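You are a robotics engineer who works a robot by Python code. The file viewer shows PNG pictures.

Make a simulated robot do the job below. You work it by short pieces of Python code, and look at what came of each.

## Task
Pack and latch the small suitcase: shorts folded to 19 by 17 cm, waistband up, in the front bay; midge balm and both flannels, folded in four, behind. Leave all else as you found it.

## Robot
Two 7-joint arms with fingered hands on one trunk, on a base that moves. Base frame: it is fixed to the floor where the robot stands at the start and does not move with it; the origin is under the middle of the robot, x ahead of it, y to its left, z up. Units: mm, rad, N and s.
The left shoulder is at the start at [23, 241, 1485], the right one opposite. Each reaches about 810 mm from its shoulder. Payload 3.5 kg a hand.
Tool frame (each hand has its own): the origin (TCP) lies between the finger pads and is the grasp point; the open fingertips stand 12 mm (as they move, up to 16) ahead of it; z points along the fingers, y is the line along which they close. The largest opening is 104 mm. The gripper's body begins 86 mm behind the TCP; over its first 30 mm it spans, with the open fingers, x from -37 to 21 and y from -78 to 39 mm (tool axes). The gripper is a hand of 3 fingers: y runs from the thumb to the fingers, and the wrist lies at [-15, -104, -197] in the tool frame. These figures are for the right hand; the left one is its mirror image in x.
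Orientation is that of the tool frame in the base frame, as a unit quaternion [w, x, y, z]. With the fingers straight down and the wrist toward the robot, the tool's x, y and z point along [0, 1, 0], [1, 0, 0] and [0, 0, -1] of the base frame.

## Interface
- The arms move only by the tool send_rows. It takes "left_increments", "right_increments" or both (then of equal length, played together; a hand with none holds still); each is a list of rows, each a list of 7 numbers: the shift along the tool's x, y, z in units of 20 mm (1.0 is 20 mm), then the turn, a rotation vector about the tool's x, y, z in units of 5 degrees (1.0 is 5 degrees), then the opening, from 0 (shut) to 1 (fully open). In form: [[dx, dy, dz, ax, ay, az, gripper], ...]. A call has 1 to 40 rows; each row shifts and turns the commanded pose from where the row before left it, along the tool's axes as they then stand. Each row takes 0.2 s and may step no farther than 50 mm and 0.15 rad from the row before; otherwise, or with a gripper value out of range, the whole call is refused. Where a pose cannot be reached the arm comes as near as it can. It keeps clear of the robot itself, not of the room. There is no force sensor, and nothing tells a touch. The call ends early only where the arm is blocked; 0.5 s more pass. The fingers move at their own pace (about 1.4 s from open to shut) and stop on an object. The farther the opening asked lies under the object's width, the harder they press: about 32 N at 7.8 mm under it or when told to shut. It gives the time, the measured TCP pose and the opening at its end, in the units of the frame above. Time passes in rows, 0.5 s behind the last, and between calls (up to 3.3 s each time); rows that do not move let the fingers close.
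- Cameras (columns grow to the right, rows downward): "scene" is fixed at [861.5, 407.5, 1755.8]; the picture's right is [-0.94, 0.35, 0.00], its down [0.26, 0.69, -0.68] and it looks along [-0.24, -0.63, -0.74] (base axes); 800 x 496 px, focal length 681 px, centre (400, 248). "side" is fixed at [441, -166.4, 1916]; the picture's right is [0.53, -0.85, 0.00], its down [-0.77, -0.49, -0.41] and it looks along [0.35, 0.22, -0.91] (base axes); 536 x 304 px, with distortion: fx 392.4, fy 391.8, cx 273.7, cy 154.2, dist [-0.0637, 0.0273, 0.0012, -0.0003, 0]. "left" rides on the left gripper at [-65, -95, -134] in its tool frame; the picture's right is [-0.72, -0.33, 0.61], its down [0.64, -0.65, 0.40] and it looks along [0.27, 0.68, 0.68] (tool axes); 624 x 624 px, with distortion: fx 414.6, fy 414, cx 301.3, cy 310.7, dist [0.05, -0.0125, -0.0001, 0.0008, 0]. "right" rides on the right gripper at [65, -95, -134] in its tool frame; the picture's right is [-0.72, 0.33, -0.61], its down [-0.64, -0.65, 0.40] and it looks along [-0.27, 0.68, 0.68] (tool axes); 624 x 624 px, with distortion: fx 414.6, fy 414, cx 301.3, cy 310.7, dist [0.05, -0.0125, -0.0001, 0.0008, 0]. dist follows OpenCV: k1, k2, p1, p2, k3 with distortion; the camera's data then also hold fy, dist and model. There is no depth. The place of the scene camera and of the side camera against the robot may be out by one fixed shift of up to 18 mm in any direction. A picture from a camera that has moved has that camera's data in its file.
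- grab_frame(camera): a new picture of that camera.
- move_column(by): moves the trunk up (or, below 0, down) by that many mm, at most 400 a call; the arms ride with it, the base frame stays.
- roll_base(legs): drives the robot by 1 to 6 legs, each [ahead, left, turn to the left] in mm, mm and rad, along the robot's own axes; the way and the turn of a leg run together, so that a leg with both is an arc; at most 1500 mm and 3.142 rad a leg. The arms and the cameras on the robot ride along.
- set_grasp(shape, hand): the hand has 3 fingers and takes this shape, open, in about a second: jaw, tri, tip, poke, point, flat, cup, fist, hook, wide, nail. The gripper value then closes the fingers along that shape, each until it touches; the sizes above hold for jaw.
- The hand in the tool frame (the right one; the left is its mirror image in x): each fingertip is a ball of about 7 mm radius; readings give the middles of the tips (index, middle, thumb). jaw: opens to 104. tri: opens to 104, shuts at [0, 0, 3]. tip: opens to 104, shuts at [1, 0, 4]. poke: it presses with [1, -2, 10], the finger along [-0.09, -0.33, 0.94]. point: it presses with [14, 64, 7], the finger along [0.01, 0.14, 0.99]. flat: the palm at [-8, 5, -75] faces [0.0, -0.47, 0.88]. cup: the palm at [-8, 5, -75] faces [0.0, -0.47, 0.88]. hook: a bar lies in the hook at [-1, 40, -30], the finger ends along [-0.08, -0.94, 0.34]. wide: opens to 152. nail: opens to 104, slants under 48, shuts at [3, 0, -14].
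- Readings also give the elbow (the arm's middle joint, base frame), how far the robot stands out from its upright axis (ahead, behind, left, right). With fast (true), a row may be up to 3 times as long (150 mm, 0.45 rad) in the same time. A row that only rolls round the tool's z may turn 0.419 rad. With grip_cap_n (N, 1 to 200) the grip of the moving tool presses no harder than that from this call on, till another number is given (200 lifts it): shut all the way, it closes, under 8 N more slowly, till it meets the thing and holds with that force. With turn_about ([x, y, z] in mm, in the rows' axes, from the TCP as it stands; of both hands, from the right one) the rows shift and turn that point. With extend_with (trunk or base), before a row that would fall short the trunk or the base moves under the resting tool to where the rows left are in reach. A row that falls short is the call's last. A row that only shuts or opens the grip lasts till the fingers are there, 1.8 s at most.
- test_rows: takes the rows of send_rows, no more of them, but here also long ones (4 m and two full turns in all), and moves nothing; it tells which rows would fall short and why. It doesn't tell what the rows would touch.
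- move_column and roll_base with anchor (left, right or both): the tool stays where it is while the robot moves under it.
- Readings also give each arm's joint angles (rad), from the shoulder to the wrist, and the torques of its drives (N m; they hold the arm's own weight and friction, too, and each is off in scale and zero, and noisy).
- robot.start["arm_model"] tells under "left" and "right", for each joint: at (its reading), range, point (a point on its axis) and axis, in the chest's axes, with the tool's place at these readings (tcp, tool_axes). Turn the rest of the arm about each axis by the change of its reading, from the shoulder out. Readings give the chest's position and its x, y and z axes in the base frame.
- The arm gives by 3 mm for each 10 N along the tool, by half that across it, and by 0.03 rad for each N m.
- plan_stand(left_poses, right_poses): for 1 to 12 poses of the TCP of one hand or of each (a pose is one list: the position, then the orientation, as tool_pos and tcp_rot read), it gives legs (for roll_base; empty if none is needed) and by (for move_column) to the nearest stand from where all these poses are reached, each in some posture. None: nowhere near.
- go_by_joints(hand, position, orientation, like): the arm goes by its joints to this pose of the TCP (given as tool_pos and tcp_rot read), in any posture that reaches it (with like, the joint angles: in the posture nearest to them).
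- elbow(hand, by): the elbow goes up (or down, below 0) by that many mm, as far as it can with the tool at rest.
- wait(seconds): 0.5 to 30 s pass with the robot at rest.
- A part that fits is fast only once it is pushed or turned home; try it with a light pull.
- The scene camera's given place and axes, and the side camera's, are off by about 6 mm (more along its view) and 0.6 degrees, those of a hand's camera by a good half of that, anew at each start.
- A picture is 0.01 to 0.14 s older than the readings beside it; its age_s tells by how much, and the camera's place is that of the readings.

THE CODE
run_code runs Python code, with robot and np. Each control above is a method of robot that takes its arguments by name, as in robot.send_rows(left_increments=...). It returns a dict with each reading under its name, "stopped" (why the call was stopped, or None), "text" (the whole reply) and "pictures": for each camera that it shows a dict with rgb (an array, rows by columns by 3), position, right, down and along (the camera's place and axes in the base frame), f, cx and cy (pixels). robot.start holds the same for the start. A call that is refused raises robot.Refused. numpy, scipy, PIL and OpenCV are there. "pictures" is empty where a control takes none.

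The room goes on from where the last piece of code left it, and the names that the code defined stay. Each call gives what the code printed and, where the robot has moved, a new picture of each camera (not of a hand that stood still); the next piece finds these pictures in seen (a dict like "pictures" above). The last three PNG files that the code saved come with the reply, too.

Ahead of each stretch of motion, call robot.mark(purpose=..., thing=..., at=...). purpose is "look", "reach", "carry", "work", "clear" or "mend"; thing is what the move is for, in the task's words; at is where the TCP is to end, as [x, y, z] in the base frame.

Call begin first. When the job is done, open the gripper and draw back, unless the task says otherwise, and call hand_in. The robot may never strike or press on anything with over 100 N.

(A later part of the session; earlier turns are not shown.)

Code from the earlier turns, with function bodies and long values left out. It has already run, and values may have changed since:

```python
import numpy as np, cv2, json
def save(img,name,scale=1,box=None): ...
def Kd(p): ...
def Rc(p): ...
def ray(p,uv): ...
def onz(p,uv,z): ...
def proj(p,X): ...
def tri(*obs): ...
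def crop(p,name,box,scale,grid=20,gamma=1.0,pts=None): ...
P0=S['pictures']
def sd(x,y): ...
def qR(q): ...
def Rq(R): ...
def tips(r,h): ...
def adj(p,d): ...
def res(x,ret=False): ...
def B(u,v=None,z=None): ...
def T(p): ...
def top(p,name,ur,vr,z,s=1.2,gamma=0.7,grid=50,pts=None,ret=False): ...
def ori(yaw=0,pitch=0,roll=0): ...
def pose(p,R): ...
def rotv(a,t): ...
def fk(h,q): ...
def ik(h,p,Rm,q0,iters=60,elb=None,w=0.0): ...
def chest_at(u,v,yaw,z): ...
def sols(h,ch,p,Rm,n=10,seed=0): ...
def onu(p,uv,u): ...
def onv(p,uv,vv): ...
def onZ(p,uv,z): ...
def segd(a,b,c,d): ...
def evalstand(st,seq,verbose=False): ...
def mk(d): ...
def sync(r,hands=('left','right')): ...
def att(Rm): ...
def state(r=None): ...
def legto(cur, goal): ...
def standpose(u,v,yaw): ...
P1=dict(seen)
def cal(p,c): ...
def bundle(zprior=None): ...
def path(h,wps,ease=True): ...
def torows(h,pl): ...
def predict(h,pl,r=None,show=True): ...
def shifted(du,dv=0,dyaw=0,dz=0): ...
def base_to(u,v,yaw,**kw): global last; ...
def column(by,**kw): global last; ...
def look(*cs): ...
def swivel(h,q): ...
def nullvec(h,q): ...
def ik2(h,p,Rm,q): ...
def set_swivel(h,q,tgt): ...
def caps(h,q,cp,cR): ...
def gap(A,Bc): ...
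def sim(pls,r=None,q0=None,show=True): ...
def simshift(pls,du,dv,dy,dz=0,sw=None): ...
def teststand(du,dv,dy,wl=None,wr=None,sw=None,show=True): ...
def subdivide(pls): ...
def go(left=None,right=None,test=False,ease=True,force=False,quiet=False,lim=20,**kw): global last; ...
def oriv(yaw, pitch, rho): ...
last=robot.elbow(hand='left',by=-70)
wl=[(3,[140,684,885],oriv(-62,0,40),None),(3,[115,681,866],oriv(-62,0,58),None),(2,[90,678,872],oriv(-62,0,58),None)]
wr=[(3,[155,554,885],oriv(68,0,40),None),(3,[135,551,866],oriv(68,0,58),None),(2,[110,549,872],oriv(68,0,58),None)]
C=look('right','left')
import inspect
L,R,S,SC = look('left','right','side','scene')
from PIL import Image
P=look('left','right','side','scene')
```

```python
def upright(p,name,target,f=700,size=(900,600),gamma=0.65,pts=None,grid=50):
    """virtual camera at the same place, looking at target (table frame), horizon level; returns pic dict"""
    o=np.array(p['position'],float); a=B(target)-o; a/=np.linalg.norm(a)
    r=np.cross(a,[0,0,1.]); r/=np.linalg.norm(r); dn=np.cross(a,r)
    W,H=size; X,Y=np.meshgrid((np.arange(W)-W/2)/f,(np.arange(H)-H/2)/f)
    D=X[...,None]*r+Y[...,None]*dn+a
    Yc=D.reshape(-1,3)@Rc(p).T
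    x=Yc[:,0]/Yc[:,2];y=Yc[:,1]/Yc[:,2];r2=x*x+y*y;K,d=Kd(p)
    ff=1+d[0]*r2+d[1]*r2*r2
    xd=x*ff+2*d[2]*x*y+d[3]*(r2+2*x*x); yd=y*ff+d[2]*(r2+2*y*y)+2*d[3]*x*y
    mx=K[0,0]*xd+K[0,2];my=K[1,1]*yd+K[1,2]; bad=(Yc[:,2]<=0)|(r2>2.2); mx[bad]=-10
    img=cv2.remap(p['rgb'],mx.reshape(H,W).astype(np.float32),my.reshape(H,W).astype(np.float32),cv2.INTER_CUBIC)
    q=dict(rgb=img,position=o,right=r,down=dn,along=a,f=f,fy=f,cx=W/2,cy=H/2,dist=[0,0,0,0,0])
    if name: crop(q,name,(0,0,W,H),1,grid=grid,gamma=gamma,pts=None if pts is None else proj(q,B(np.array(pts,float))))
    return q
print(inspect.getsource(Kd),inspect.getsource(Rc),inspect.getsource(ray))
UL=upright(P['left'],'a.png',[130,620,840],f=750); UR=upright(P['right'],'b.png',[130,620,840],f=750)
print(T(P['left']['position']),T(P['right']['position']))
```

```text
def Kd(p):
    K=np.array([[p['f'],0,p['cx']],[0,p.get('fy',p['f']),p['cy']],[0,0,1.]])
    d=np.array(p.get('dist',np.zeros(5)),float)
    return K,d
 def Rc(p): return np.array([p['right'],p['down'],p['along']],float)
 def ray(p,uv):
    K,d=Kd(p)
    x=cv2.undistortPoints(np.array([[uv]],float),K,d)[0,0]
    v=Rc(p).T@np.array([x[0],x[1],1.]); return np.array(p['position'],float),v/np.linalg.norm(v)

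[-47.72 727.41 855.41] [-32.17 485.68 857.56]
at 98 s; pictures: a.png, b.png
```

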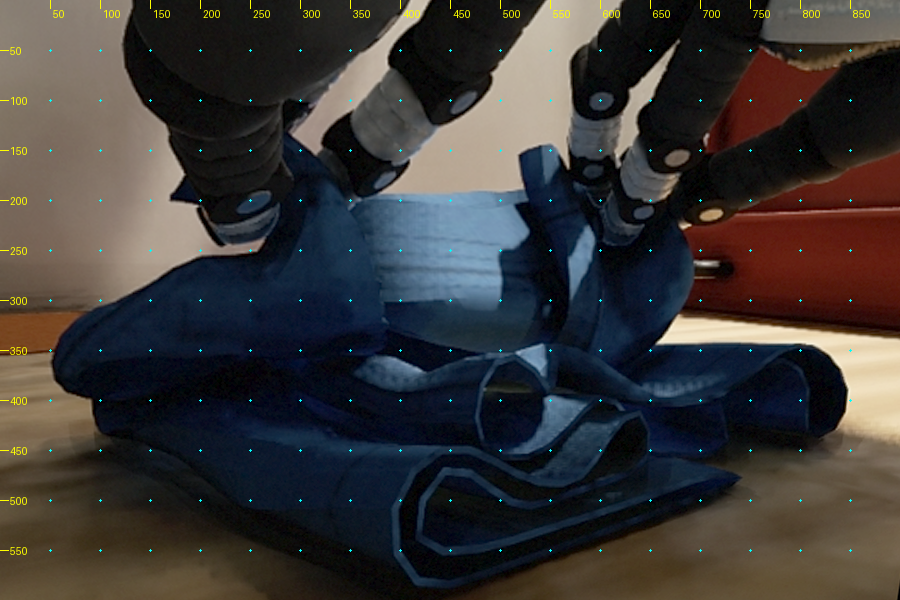

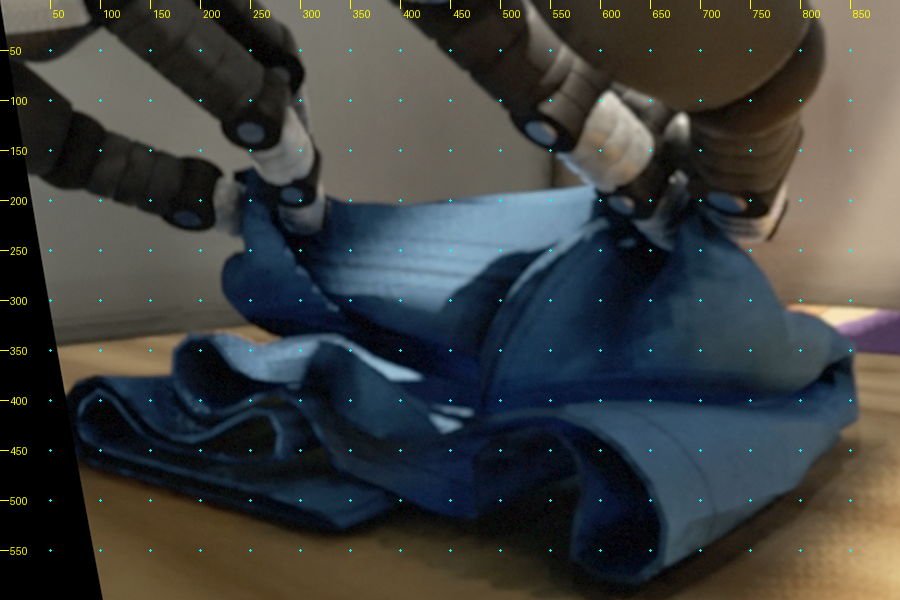

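```python
for nm,pic,uv,z in [('L apex',UL,(100,432),804),('L hem',UL,(420,585),804),('L crotch hem',UL,(738,482),806),('R hem',UL,(815,436),804),
  ('R apex',UR,(850,425),804),('R apex b',UR,(800,480),804),('R hem',UR,(630,580),804),('L hem',UR,(80,455),804),('crotch hem',UR,(340,528),804)]:
    print(nm,onZ(pic,uv,z).round())
# waistband top edge, stereo by epipolar search
for a in [(360,195),(440,193),(520,190)]:
    o,v=ray(UL,a)
    print(a,[ (T(o+v*s).round().tolist(),proj(UR,o+v*s).round().tolist()) for s in (180,200,220,240,260)])
```

```text
L apex [176. 705. 804.]
L hem [ 49. 674. 804.]
L crotch hem [ 52. 597. 806.]
R hem [ 71. 541. 804.]
R apex [204. 532. 804.]
R apex b [142. 529. 804.]
R hem [ 73. 536. 804.]
L hem [ 49. 672. 804.]
crotch hem [ 59. 587. 804.]
(360, 195) [([116.0, 653.0, 867.0], [332.0, 205.0]), ([134.0, 645.0, 868.0], [395.0, 202.0]), ([152.0, 637.0, 870.0], [454.0, 199.0]), ([170.0, 629.0, 871.0], [509.0, 197.0]), ([189.0, 620.0, 872.0], [560.0, 194.0])]
(440, 193) [([107.0, 637.0, 868.0], [349.0, 200.0]), ([124.0, 626.0, 869.0], [419.0, 196.0]), ([142.0, 616.0, 870.0], [486.0, 193.0]), ([159.0, 606.0, 872.0], [548.0, 190.0]), ([176.0, 596.0, 873.0], [606.0, 187.0])]
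(520, 190) [([97.0, 621.0, 868.0], [361.0, 194.0]), ([113.0, 609.0, 870.0], [440.0, 189.0]), ([129.0, 597.0, 871.0], [516.0, 185.0]), ([145.0, 585.0, 872.0], [587.0, 181.0]), ([161.0, 573.0, 874.0], [656.0, 177.0])]
at 98 s; pictures: none, as the robot has not moved
```

```python
robot.mark(purpose='work',thing='shorts',at=B([88,679,857]).tolist())
go([(4,[88,679,857],oriv(-62,0,60),None)],[(4,[108,549,857],oriv(68,0,60),None)])
P=look('left','right')
UL=upright(P['left'],'a.png',[120,620,835],f=800); UR=upright(P['right'],'b.png',[120,620,835],f=800)
```

```text
t 99.7 stopped None base [-245.88  383.94] yaw 11.0 chest z 1252.5 out [403.0, 240.0, 413.0, 304.0]
  left [ 88.1 677.8 857.2] cmd [ 88. 679. 857.] att [-74.8  23.5  56.5] w 0.1 el [-358.  680.  976.] q [-0.39  0.23  0.23  1.92  1.74 -0.88 -2.43]
     tips [[91.5, 663.9, 855.5], [97.7, 685.1, 864.7], [89.5, 681.6, 853.1]]
  right [108.2 547.5 858. ] cmd [108. 549. 857.] att [ 78.3  18.9 -57.6] w 0.0 el [  50.  214. 1023.] q [ 0.87  0.03 -2.    1.67 -0.68 -1.48  0.84]
     tips [[108.9, 551.5, 851.9], [117.5, 547.4, 864.1], [110.4, 537.2, 853.8]]
at 100 s; pictures: scene, right, left, side, a.png, b.png
```

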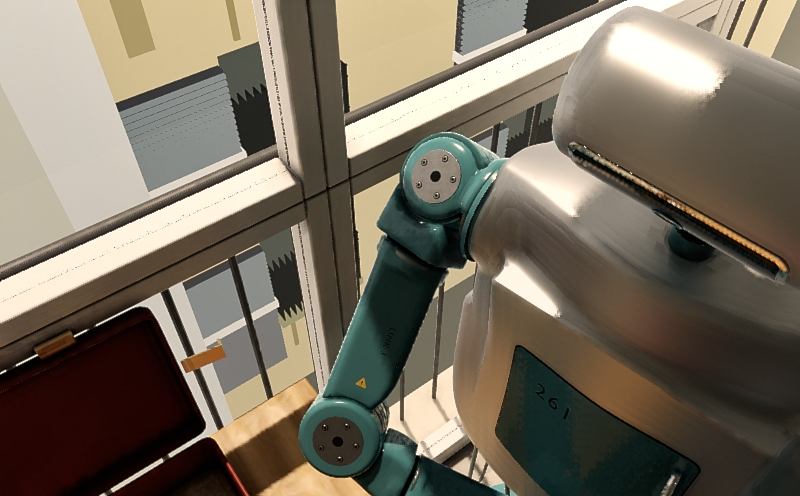

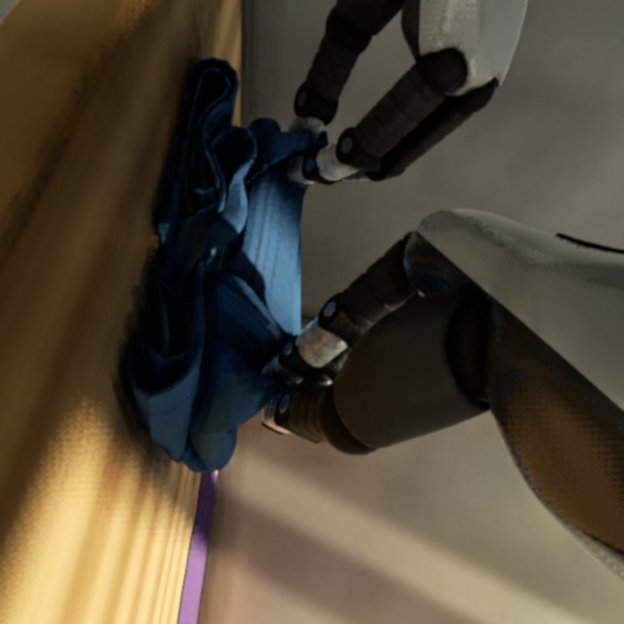

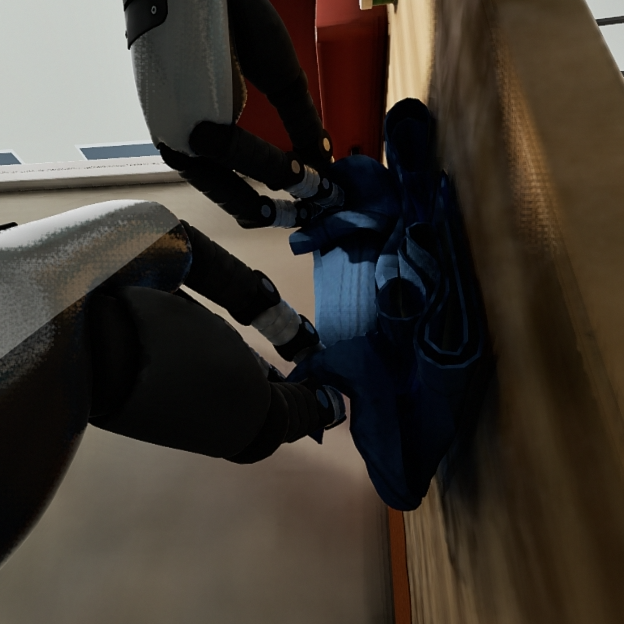

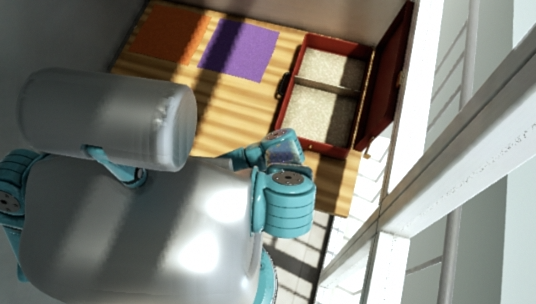

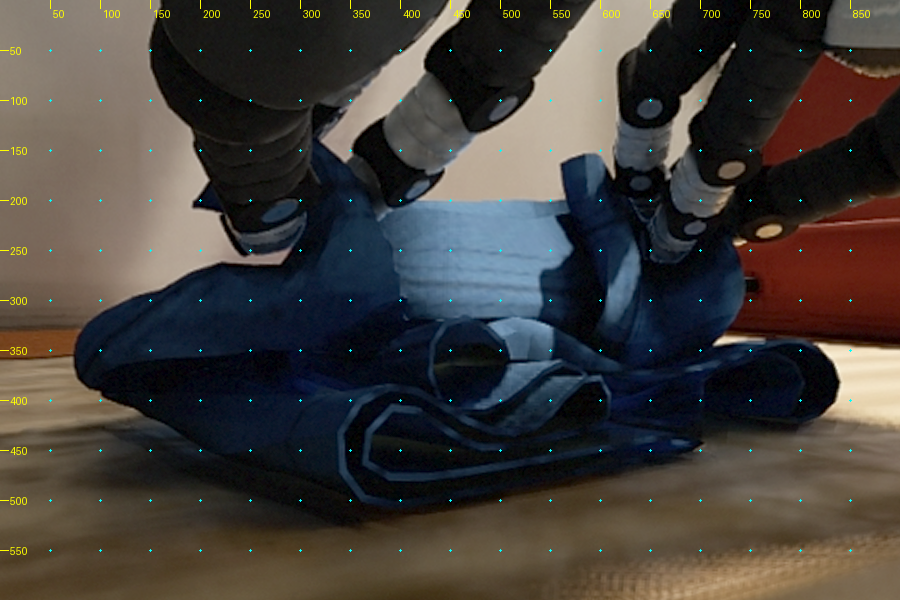

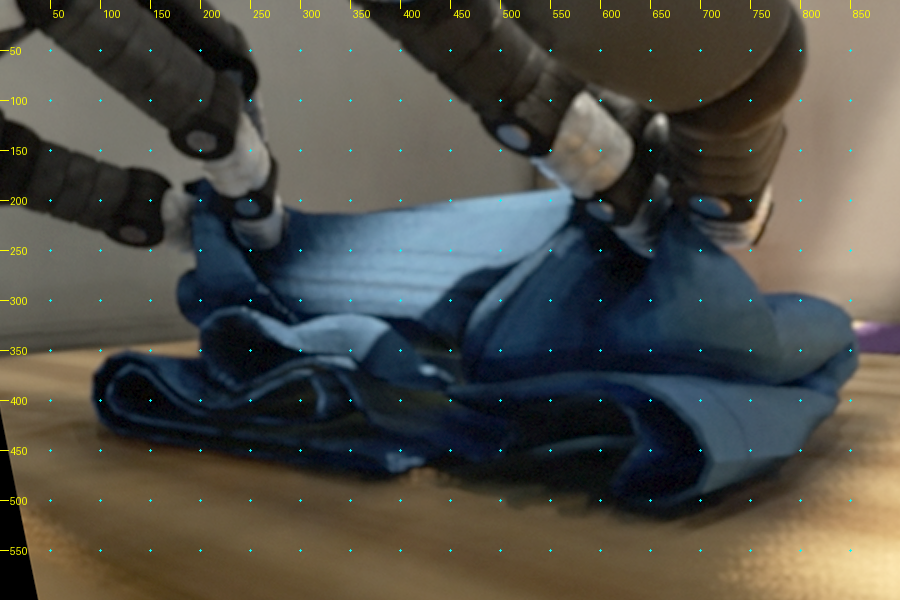

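```python
def tT(*obs):
    X,e=tri(*obs); return T(X).round(1),e.round(1)
print('L hem loop',tT((UL,(342,455)),(UR,(95,395))))
print('crotch hem',tT((UL,(700,445)),(UR,(420,465))))
print('R hem',tT((UL,(838,385)),(UR,(712,460))))
print('flap loop',tT((UL,(430,365)),(UR,(203,345))))
for nm,pic,uv,z in [('L apex',UL,(100,392),806),('R apex',UR,(838,400),806)]:
    print(nm,onZ(pic,uv,z).round())
for a in [(400,203),(480,200),(560,202),(480,315)]:
    o,v=ray(UL,a)
    print(a,[ (T(o+v*s).round().tolist(),proj(UR,o+v*s).round().tolist()) for s in (180,200,220,240)])
print(T(UL['position']),T(UR['position']))
```

```text
L hem loop (array([ 48.3, 679.2, 811.8]), array([0.2, 0.2]))
crotch hem (array([ 62.9, 584.5, 803.2]), array([1.6, 1.6]))
R hem (array([ 67.4, 527.6, 812.5]), array([0.8, 0.8]))
flap loop (array([ 63.6, 655.3, 824.3]), array([0.3, 0.3]))
L apex [194. 702. 806.]
R apex [191. 534. 806.]
(400, 203) [([89.0, 650.0, 858.0], [292.0, 218.0]), ([107.0, 641.0, 860.0], [361.0, 213.0]), ([125.0, 633.0, 861.0], [425.0, 208.0]), ([143.0, 624.0, 863.0], [483.0, 204.0])]
(480, 200) [([80.0, 634.0, 858.0], [309.0, 211.0]), ([97.0, 624.0, 860.0], [385.0, 205.0]), ([114.0, 614.0, 862.0], [456.0, 200.0]), ([132.0, 604.0, 864.0], [522.0, 195.0])]
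(560, 202) [([71.0, 619.0, 858.0], [322.0, 208.0]), ([87.0, 607.0, 860.0], [407.0, 202.0]), ([103.0, 596.0, 862.0], [486.0, 196.0]), ([119.0, 584.0, 864.0], [562.0, 190.0])]
(480, 315) [([81.0, 634.0, 833.0], [313.0, 313.0]), ([98.0, 623.0, 832.0], [389.0, 315.0]), ([115.0, 613.0, 831.0], [459.0, 316.0]), ([132.0, 603.0, 830.0], [525.0, 318.0])]
[-73.49 725.92 840.33] [-58.75 484.39 843.97]
at 100 s; pictures: none, as the robot has not moved
```

```python
go([(4,[68,679,852],oriv(-62,0,60),None)],[(4,[88,549,852],oriv(68,0,60),None)],test=True)
go([(4,[68,679,852],oriv(-62,0,60),None),(3,[62,686,856],None,0.4),(5,[70,715,925],oriv(-55,0,30),0.4)],[(4,[88,549,852],oriv(68,0,60),None),(3,[82,542,856],None,0.4),(5,[95,505,925],oriv(62,0,30),0.4)],test=True)
```

```text
every row is in reach
 sim {'wall': 67.0, 'win': 128.0, 'back': 500.0, 'gap': 45.0, 'mg': 0.43, 'low': 868.0}
    left end el [-373.  674.  984.] wr [-121.  778.  920.] [-0.44  0.21  0.26  1.91  1.79 -0.92 -2.51] swivel 32.0
    right end el [  27.  207. 1007.] wr [-95. 447. 929.] [ 0.76  0.03 -1.96  1.65 -0.77 -1.46  0.79] swivel 64.0
right hand would fall short: row 8, 9, 10, 11, 12 (row 8: the arm would meet the robot's body; short by 4.0 mm and 0.052 rad; the last pose is in reach with the trunk moved by 50.0 mm; with extend_with the robot looks for a place from which the rows are in reach)
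 sim {'wall': 36.0, 'win': 112.0, 'back': 499.0, 'gap': 45.0, 'mg': 0.27, 'low': 868.0}
    left end el [-345.  798. 1024.] wr [ -70.  809. 1072.] [-0.34  0.65  0.27  2.24  1.33 -0.97 -1.21] swivel 48.0
    right end el [  68.  149. 1035.] wr [ -35.  406. 1078.] [ 0.86  0.25 -1.6   2.17 -0.16 -1.5   0.69] swivel 60.0
at 100 s; pictures: scene, side
```

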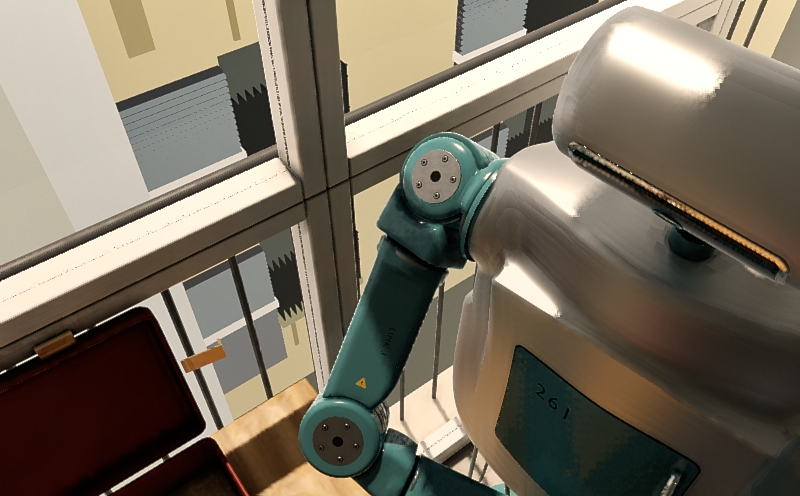

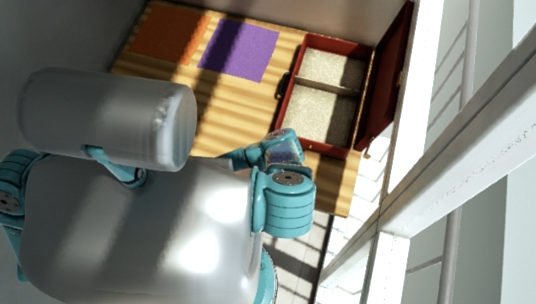

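```python
robot.mark(purpose='work',thing='shorts',at=B([68,679,852]).tolist())
go([(3,[68,679,853],oriv(-62,0,60),None)],[(3,[88,549,853],oriv(68,0,60),None)])
P=look('left','right')
UL=upright(P['left'],'a.png',[100,620,835],f=800); UR=upright(P['right'],'b.png',[100,620,835],f=800)
```

```text
t 100.7 stopped None base [-245.88  383.94] yaw 11.0 chest z 1252.5 out [384.0, 240.0, 415.0, 303.0]
  left [ 68.6 677.  854.3] cmd [ 68. 679. 853.] att [-74.8  23.5  56.5] w 0.1 el [-375.  674.  983.] q [-0.44  0.21  0.25  1.94  1.77 -0.9  -2.48]
     tips [[72.0, 663.2, 852.6], [78.2, 684.3, 861.8], [70.0, 680.8, 850.2]]
  right [ 89.4 549.  853.4] cmd [ 88. 549. 853.] att [ 78.2  19.  -57.8] w 0.0 el [  42.  218. 1018.] q [ 0.83  0.01 -2.02  1.67 -0.71 -1.51  0.83]
     tips [[90.2, 552.9, 847.3], [98.8, 548.8, 859.5], [91.7, 538.7, 849.2]]
at 101 s; pictures: scene, right, left, side, a.png, b.png
```

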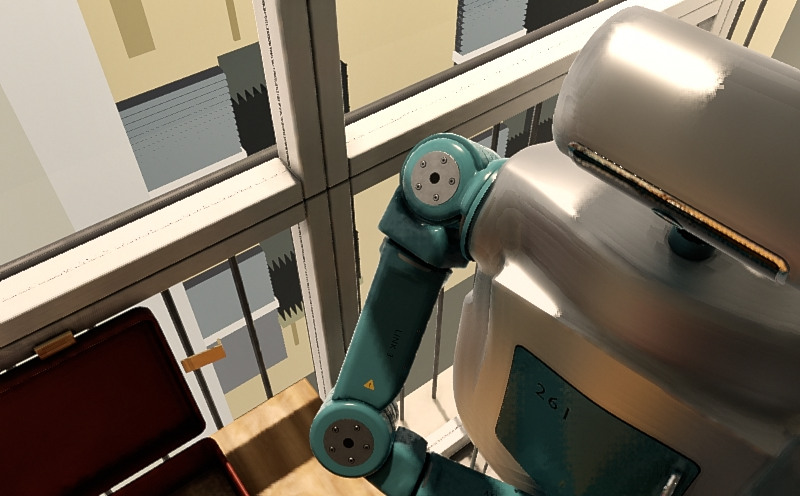

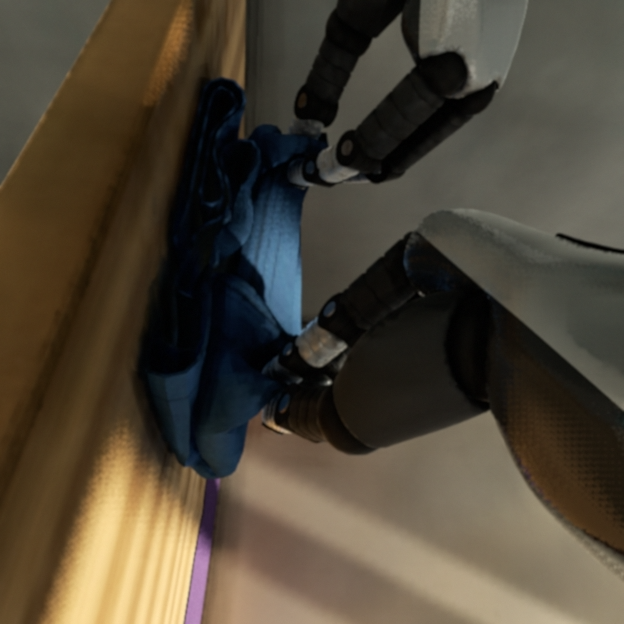

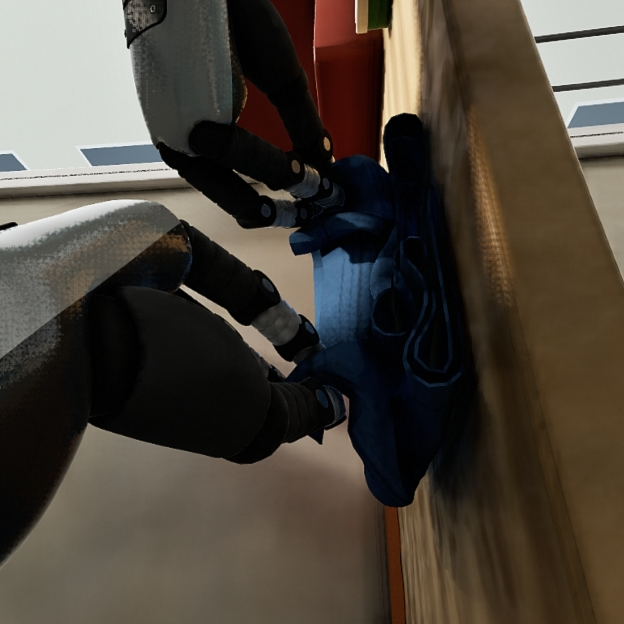

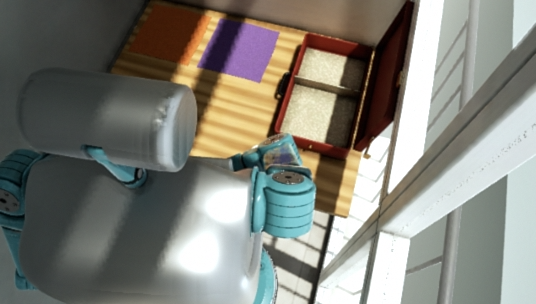

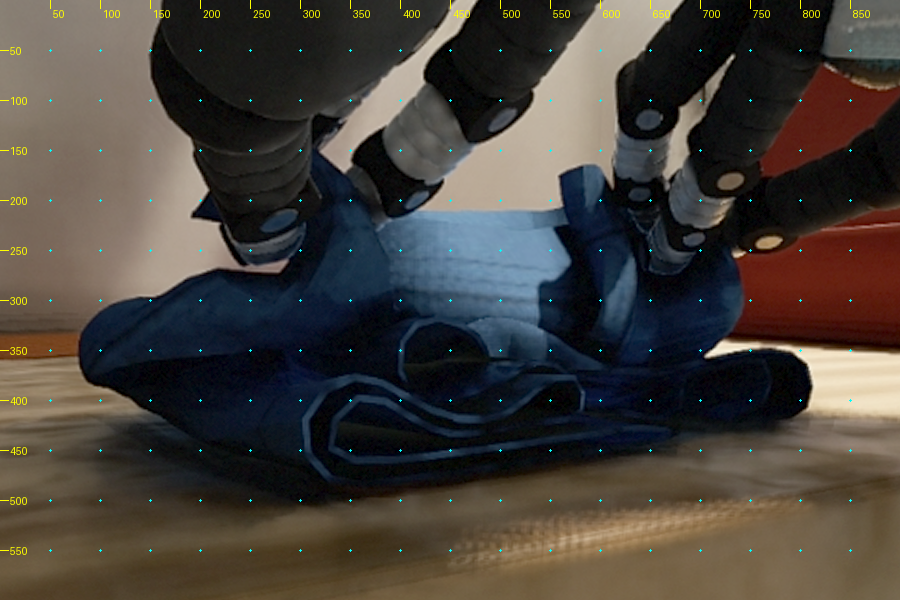

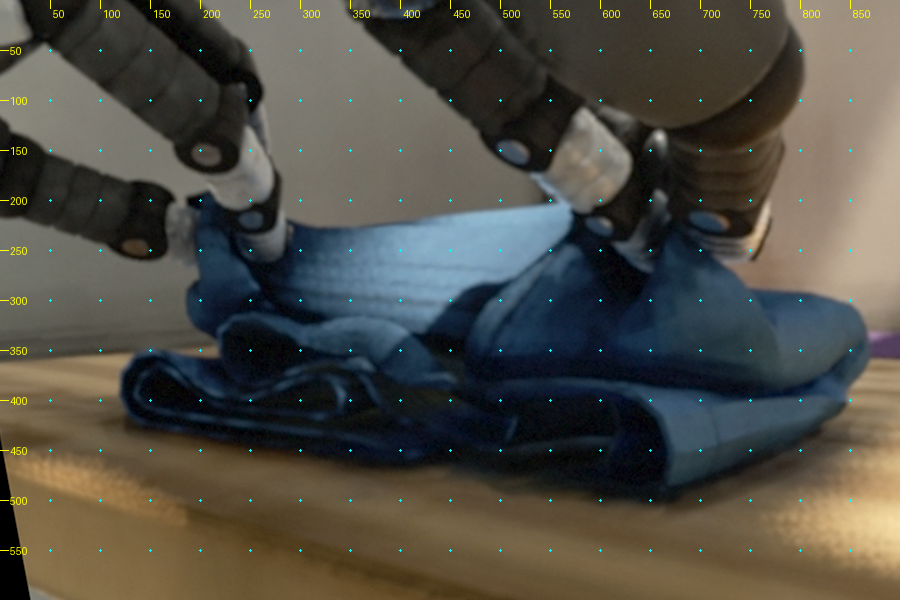

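```python
wl=[(3,[68,686,856],None,0.4),(3,[68,700,905],oriv(-60,0,45),0.4),(5,[100,735,950],oriv(-55,0,10),0.4)]
for wr in ([(3,[88,542,856],None,0.4),(3,[90,528,905],oriv(66,0,45),0.4),(5,[130,480,950],oriv(60,0,10),0.4)],
           [(3,[88,542,856],None,0.4),(3,[95,532,905],oriv(68,0,52),0.4),(5,[140,490,950],oriv(60,0,10),0.4)]):
    go(wl,wr,test=True)
```

```text
rows split 11 13
right hand would fall short: row 5, 6, 7, 8, 9, 10, 11, 12, 13 (row 5: the arm would meet the robot's body; short by 21.0 mm and 0.087 rad; another posture of the arm reaches the last pose; with extend_with the robot looks for a place from which the rows are in reach)
 sim {'wall': -15.0, 'win': 76.0, 'back': 466.0, 'gap': 48.0, 'mg': 0.28, 'low': 869.0}
    left end el [-246.  854. 1049.] wr [  19.  829. 1136.] [ 0.12  0.83  0.04  2.07  1.34 -1.32 -0.8 ] swivel 49.0
    right end el [  96.  113. 1073.] wr [  57.  382. 1138.] [ 0.98  0.39 -1.33  2.16  0.42 -1.39  0.67] swivel 63.0
rows split 11 14
right hand would fall short: row 5, 6, 7, 8, 9, 10, 11, 12, 13, 14 (row 5: the arm would meet the robot's body; short by 18.0 mm and 0.035 rad; another posture of the arm reaches the last pose; with extend_with the robot looks for a place from which the rows are in reach)
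 sim {'wall': -15.0, 'win': 84.0, 'back': 456.0, 'gap': 48.0, 'mg': 0.28, 'low': 869.0}
    left end el [-246.  854. 1048.] wr [  19.  829. 1136.] [ 0.12  0.83  0.04  2.07  1.34 -1.32 -0.8 ] swivel 49.0
    right end el [  99.  121. 1075.] wr [  67.  392. 1138.] [ 1.    0.36 -1.33  2.11  0.44 -1.37  0.66] swivel 63.0
at 101 s; pictures: scene, side
```

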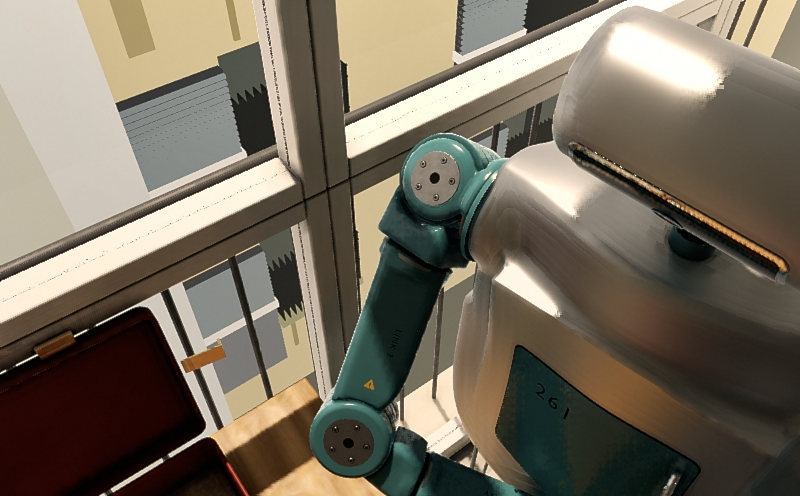

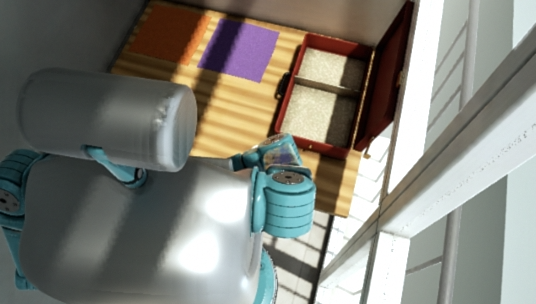

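```python
wl=[(3,[68,686,856],None,0.4),(4,[70,700,900],oriv(-58,0,35),0.4),(4,[85,715,925],oriv(-45,5,15),0.4)]
for wr in ([(3,[88,542,856],oriv(68,0,55),0.4),(4,[92,528,900],oriv(66,0,25),0.4),(4,[120,495,925],oriv(60,0,5),0.4)],
           [(3,[88,542,856],oriv(68,0,55),0.4),(4,[100,525,895],oriv(70,0,30),0.4),(4,[135,495,925],oriv(70,0,10),0.4)],
           [(3,[88,542,856],oriv(68,0,52),0.4),(4,[95,520,890],oriv(75,0,25),0.4),(4,[135,495,925],oriv(70,0,5),0.4)]):
    go(wl,wr,test=True)
```

```text
right hand would fall short: row 5, 6, 7, 8, 9, 10, 11 (row 5: the arm would meet the robot's body; short by 13.0 mm and 0.122 rad; another posture of the arm reaches the last pose; with extend_with the robot looks for a place from which the rows are in reach)
 sim {'wall': 34.0, 'win': 86.0, 'back': 474.0, 'gap': 48.0, 'mg': 0.3, 'low': 869.0}
    left end el [-306.  804. 1014.] wr [ -36.  811. 1087.] [-0.17  0.64  0.2   2.19  1.23 -1.12 -0.85] swivel 43.0
    right end el [  95.  123. 1069.] wr [  64.  397. 1118.] [ 0.98  0.35 -1.37  2.07  0.47 -1.32  0.7 ] swivel 64.0
right hand would fall short: row 5, 6, 7, 8, 9, 10, 11 (row 5: the arm would meet the robot's body; short by 11.0 mm and 0.105 rad; another posture of the arm reaches the last pose; with extend_with the robot looks for a place from which the rows are in reach)
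 sim {'wall': 34.0, 'win': 77.0, 'back': 457.0, 'gap': 48.0, 'mg': 0.3, 'low': 869.0}
    left end el [-306.  804. 1014.] wr [ -36.  811. 1087.] [-0.17  0.64  0.2   2.19  1.23 -1.12 -0.85] swivel 43.0
    right end el [ 112.  114. 1096.] wr [  80.  392. 1116.] [ 1.09  0.4  -1.47  2.04  0.53 -1.17  0.57] swivel 71.0
every row is in reach
 sim {'wall': 34.0, 'win': 76.0, 'back': 452.0, 'gap': 48.0, 'mg': 0.3, 'low': 869.0}
    left end el [-306.  804. 1014.] wr [ -36.  811. 1087.] [-0.17  0.64  0.2   2.19  1.23 -1.12 -0.85] swivel 43.0
    right end el [ 117.  113. 1105.] wr [  96.  392. 1120.] [ 1.13  0.4  -1.46  2.    0.66 -1.12  0.56] swivel 73.0
at 101 s; pictures: scene, side
```

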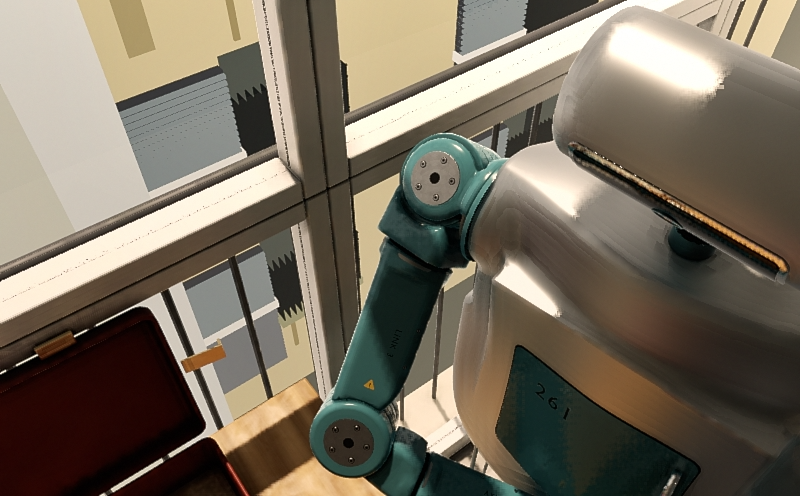

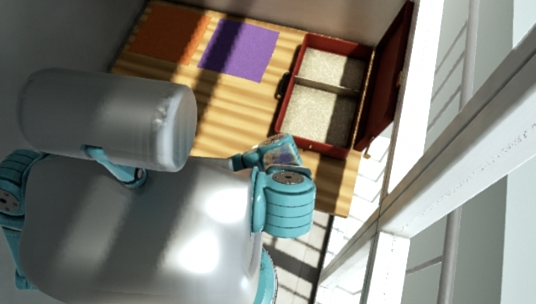

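```python
wr=[(3,[88,543,856],oriv(68,0,52),0.4),(4,[95,531,893],oriv(76,0,23),0.4),(4,[135,495,925],oriv(70,0,5),0.4)]
robot.mark(purpose='clear',thing='shorts',at=B([135,495,925]).tolist())
try:
    go(wl,wr)
except RuntimeError as e:
    print(e)
    if 'NOT SENT' in str(e):
        wr=[(3,[88,542,856],oriv(68,0,52),0.4),(4,[95,520,890],oriv(75,0,25),0.4),(4,[135,495,925],oriv(70,0,5),0.4)]
        go(wl,wr)
P=look('left','right')
top(P['left'],'a.png',(0,280),(480,760),825,s=2.5,gamma=0.55); top(P['right'],'b.png',(0,280),(480,760),825,s=2.5,gamma=0.55)
```

```text
t 103.6 stopped None base [-245.98  383.97] yaw 11.0 chest z 1250.5 out [442.0, 240.0, 490.0, 392.0]
  left [ 85.1 713.  925.4] cmd [ 85. 715. 925.] att [-46.8  15.1  10.8] w 43.5 el [-304.  798. 1008.] q [-0.15  0.62  0.21  2.2   1.21 -1.16 -0.83]
     tips [[101.0, 688.8, 927.5], [112.6, 701.2, 930.5], [67.8, 734.0, 915.2]]
  right [137.6 494.3 926.7] cmd [135. 495. 925.] att [70.3  2.1 -4.5] w 41.3 el [ 119.  109. 1113.] q [ 1.17  0.41 -1.49  2.01  0.68 -1.1   0.58]
     tips [[141.0, 523.0, 922.9], [158.1, 517.0, 924.4], [128.0, 467.2, 922.7]]
at 104 s; pictures: scene, right, left, side, a.png, b.png
```

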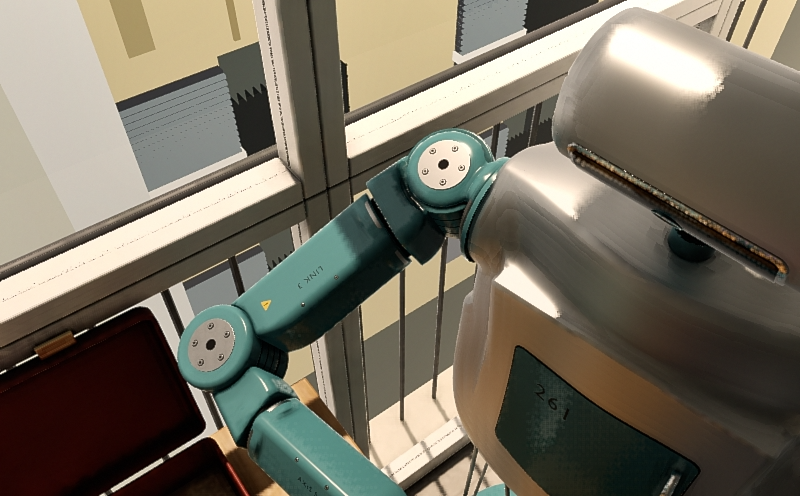

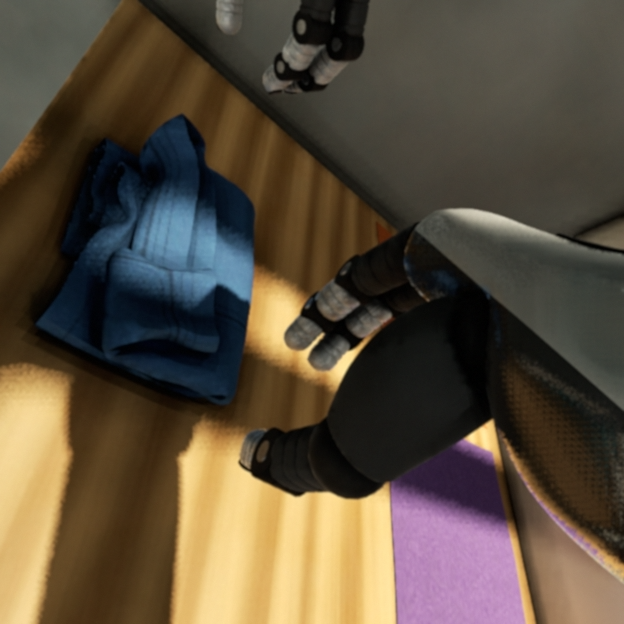

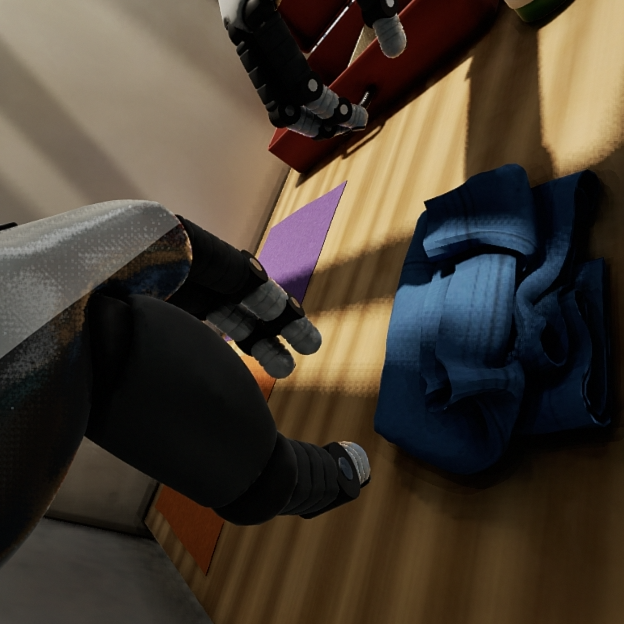

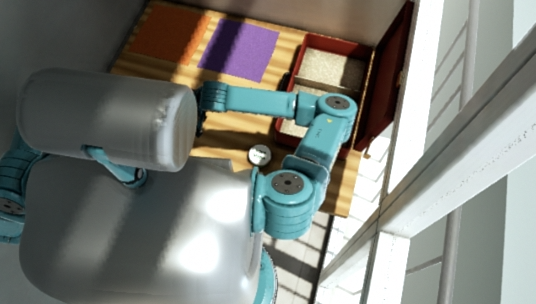

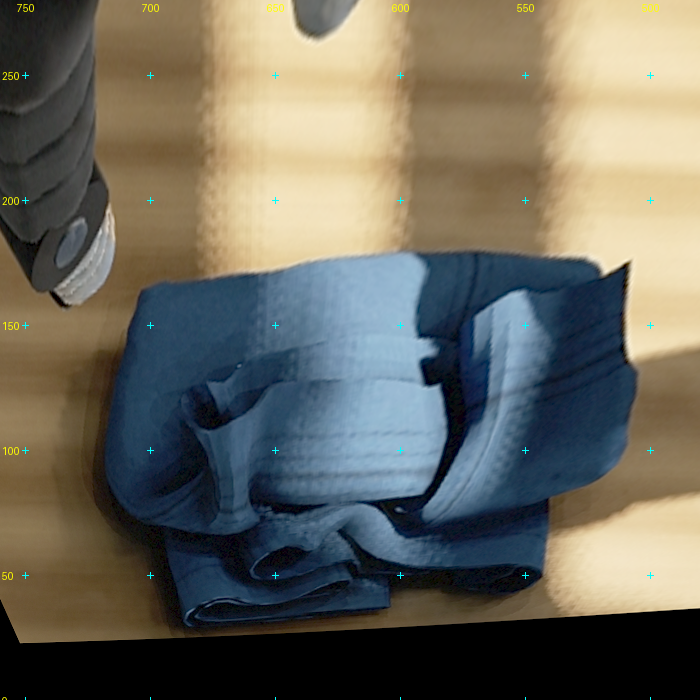

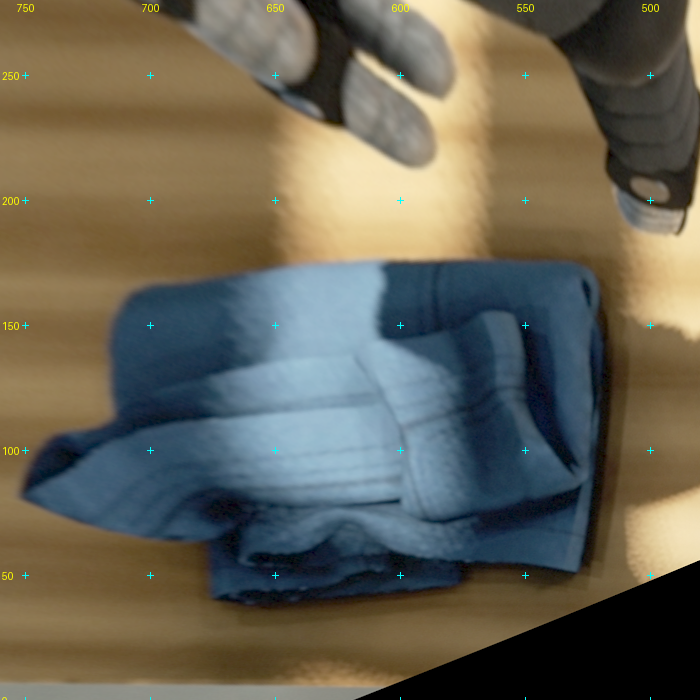

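```python
UL=upright(P['left'],'a.png',[110,615,825],f=950,size=(900,700),gamma=0.55); UR=upright(P['right'],'b.png',[110,615,825],f=1050,size=(900,700),gamma=0.55)
print(T(UL['position']),T(UR['position']))
```

```text
[ -56.14  740.87 1015.36] [  30.24  424.82 1055.34]
at 104 s; pictures: a.png, b.png
```

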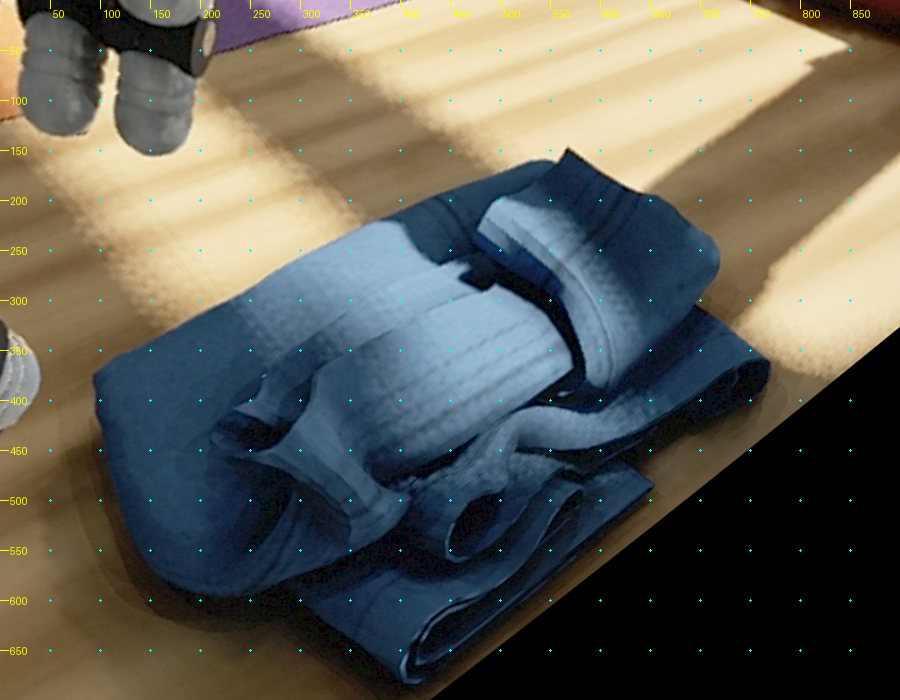

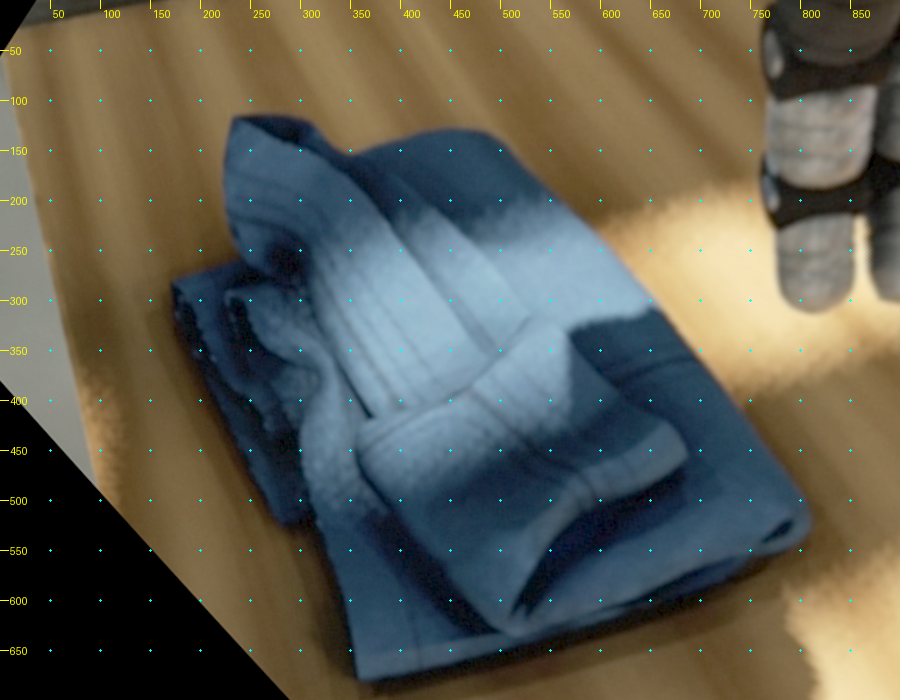

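```python
for nm,a,b in [('far left',(95,378),(485,131)),('far right',(548,160),(808,520)),('R hem',(768,365),(360,672)),('L hem',(402,665),(173,285)),('R flap tip',(568,150),(686,460)),('R flap in',(478,232),(545,320)),('R flap low',(598,388),(358,450)),
  ('L corner',(242,452),(233,118)),('R z-corner',(720,258),(512,630)),('crotch',(652,484),(282,522))]:
    print(nm,tT((UL,a),(UR,b)))
for z in (805,815,825):
    print(z,'L side',[onZ(UL,p,z).round()[:2].tolist() for p in [(95,385),(104,460),(125,520),(160,580),(220,597)]])
    print(z,'R side',[onZ(UR,p,z).round()[:2].tolist() for p in [(808,530),(790,550),(650,605),(520,645),(365,680)]])
```

```text
far left (array([160.5, 704.3, 827.5]), array([0.8, 0.8]))
far right (array([170. , 523.8, 827.9]), array([0.4, 0.4]))
R hem (array([ 53.4, 535.4, 815.8]), array([0.4, 0.4]))
L hem (array([ 40.4, 682.4, 816.1]), array([1., 1.]))
R flap tip (array([141.4, 540.6, 850.1]), array([1.4, 1.4]))
R flap in (array([127.2, 593. , 850.2]), array([1.8, 1.8]))
R flap low (array([ 72.5, 590.9, 824.8]), array([0.5, 0.5]))
L corner (array([ 73.4, 695.5, 865.7]), array([1.7, 1.7]))
R z-corner (array([ 87.1, 523.9, 831.6]), array([0.3, 0.3]))
crotch (array([ 48.3, 590.1, 804.9]), array([0.5, 0.5]))
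805 L side [[182.0, 701.0], [150.0, 711.0], [126.0, 715.0], [102.0, 715.0], [88.0, 705.0]]
805 R side [[183.0, 531.0], [174.0, 528.0], [131.0, 528.0], [94.0, 531.0], [55.0, 538.0]]
815 L side [[171.0, 703.0], [141.0, 712.0], [118.0, 716.0], [95.0, 716.0], [81.0, 707.0]]
815 R side [[177.0, 527.0], [169.0, 524.0], [127.0, 524.0], [92.0, 527.0], [54.0, 533.0]]
825 L side [[159.0, 705.0], [131.0, 714.0], [109.0, 717.0], [87.0, 718.0], [75.0, 709.0]]
825 R side [[170.0, 523.0], [163.0, 520.0], [123.0, 520.0], [89.0, 523.0], [53.0, 529.0]]
at 104 s; pictures: none, as the robot has not moved
```

```python
U2=upright(P['left'],'a.png',[95,680,830],f=1700,size=(1000,800),gamma=0.45,grid=100)
U3=upright(P['right'],'b.png',[95,660,830],f=2000,size=(1000,800),gamma=0.45,grid=100)
print([k for k in P0], [k for k in P1])
top(cal(P0['side'],'side'),'c.png',(0,450),(330,860),805,s=1.8,gamma=0.55)
```

```text
['scene', 'right', 'left', 'side'] ['scene', 'right', 'left', 'side']
at 104 s; pictures: a.png, b.png, c.png
```

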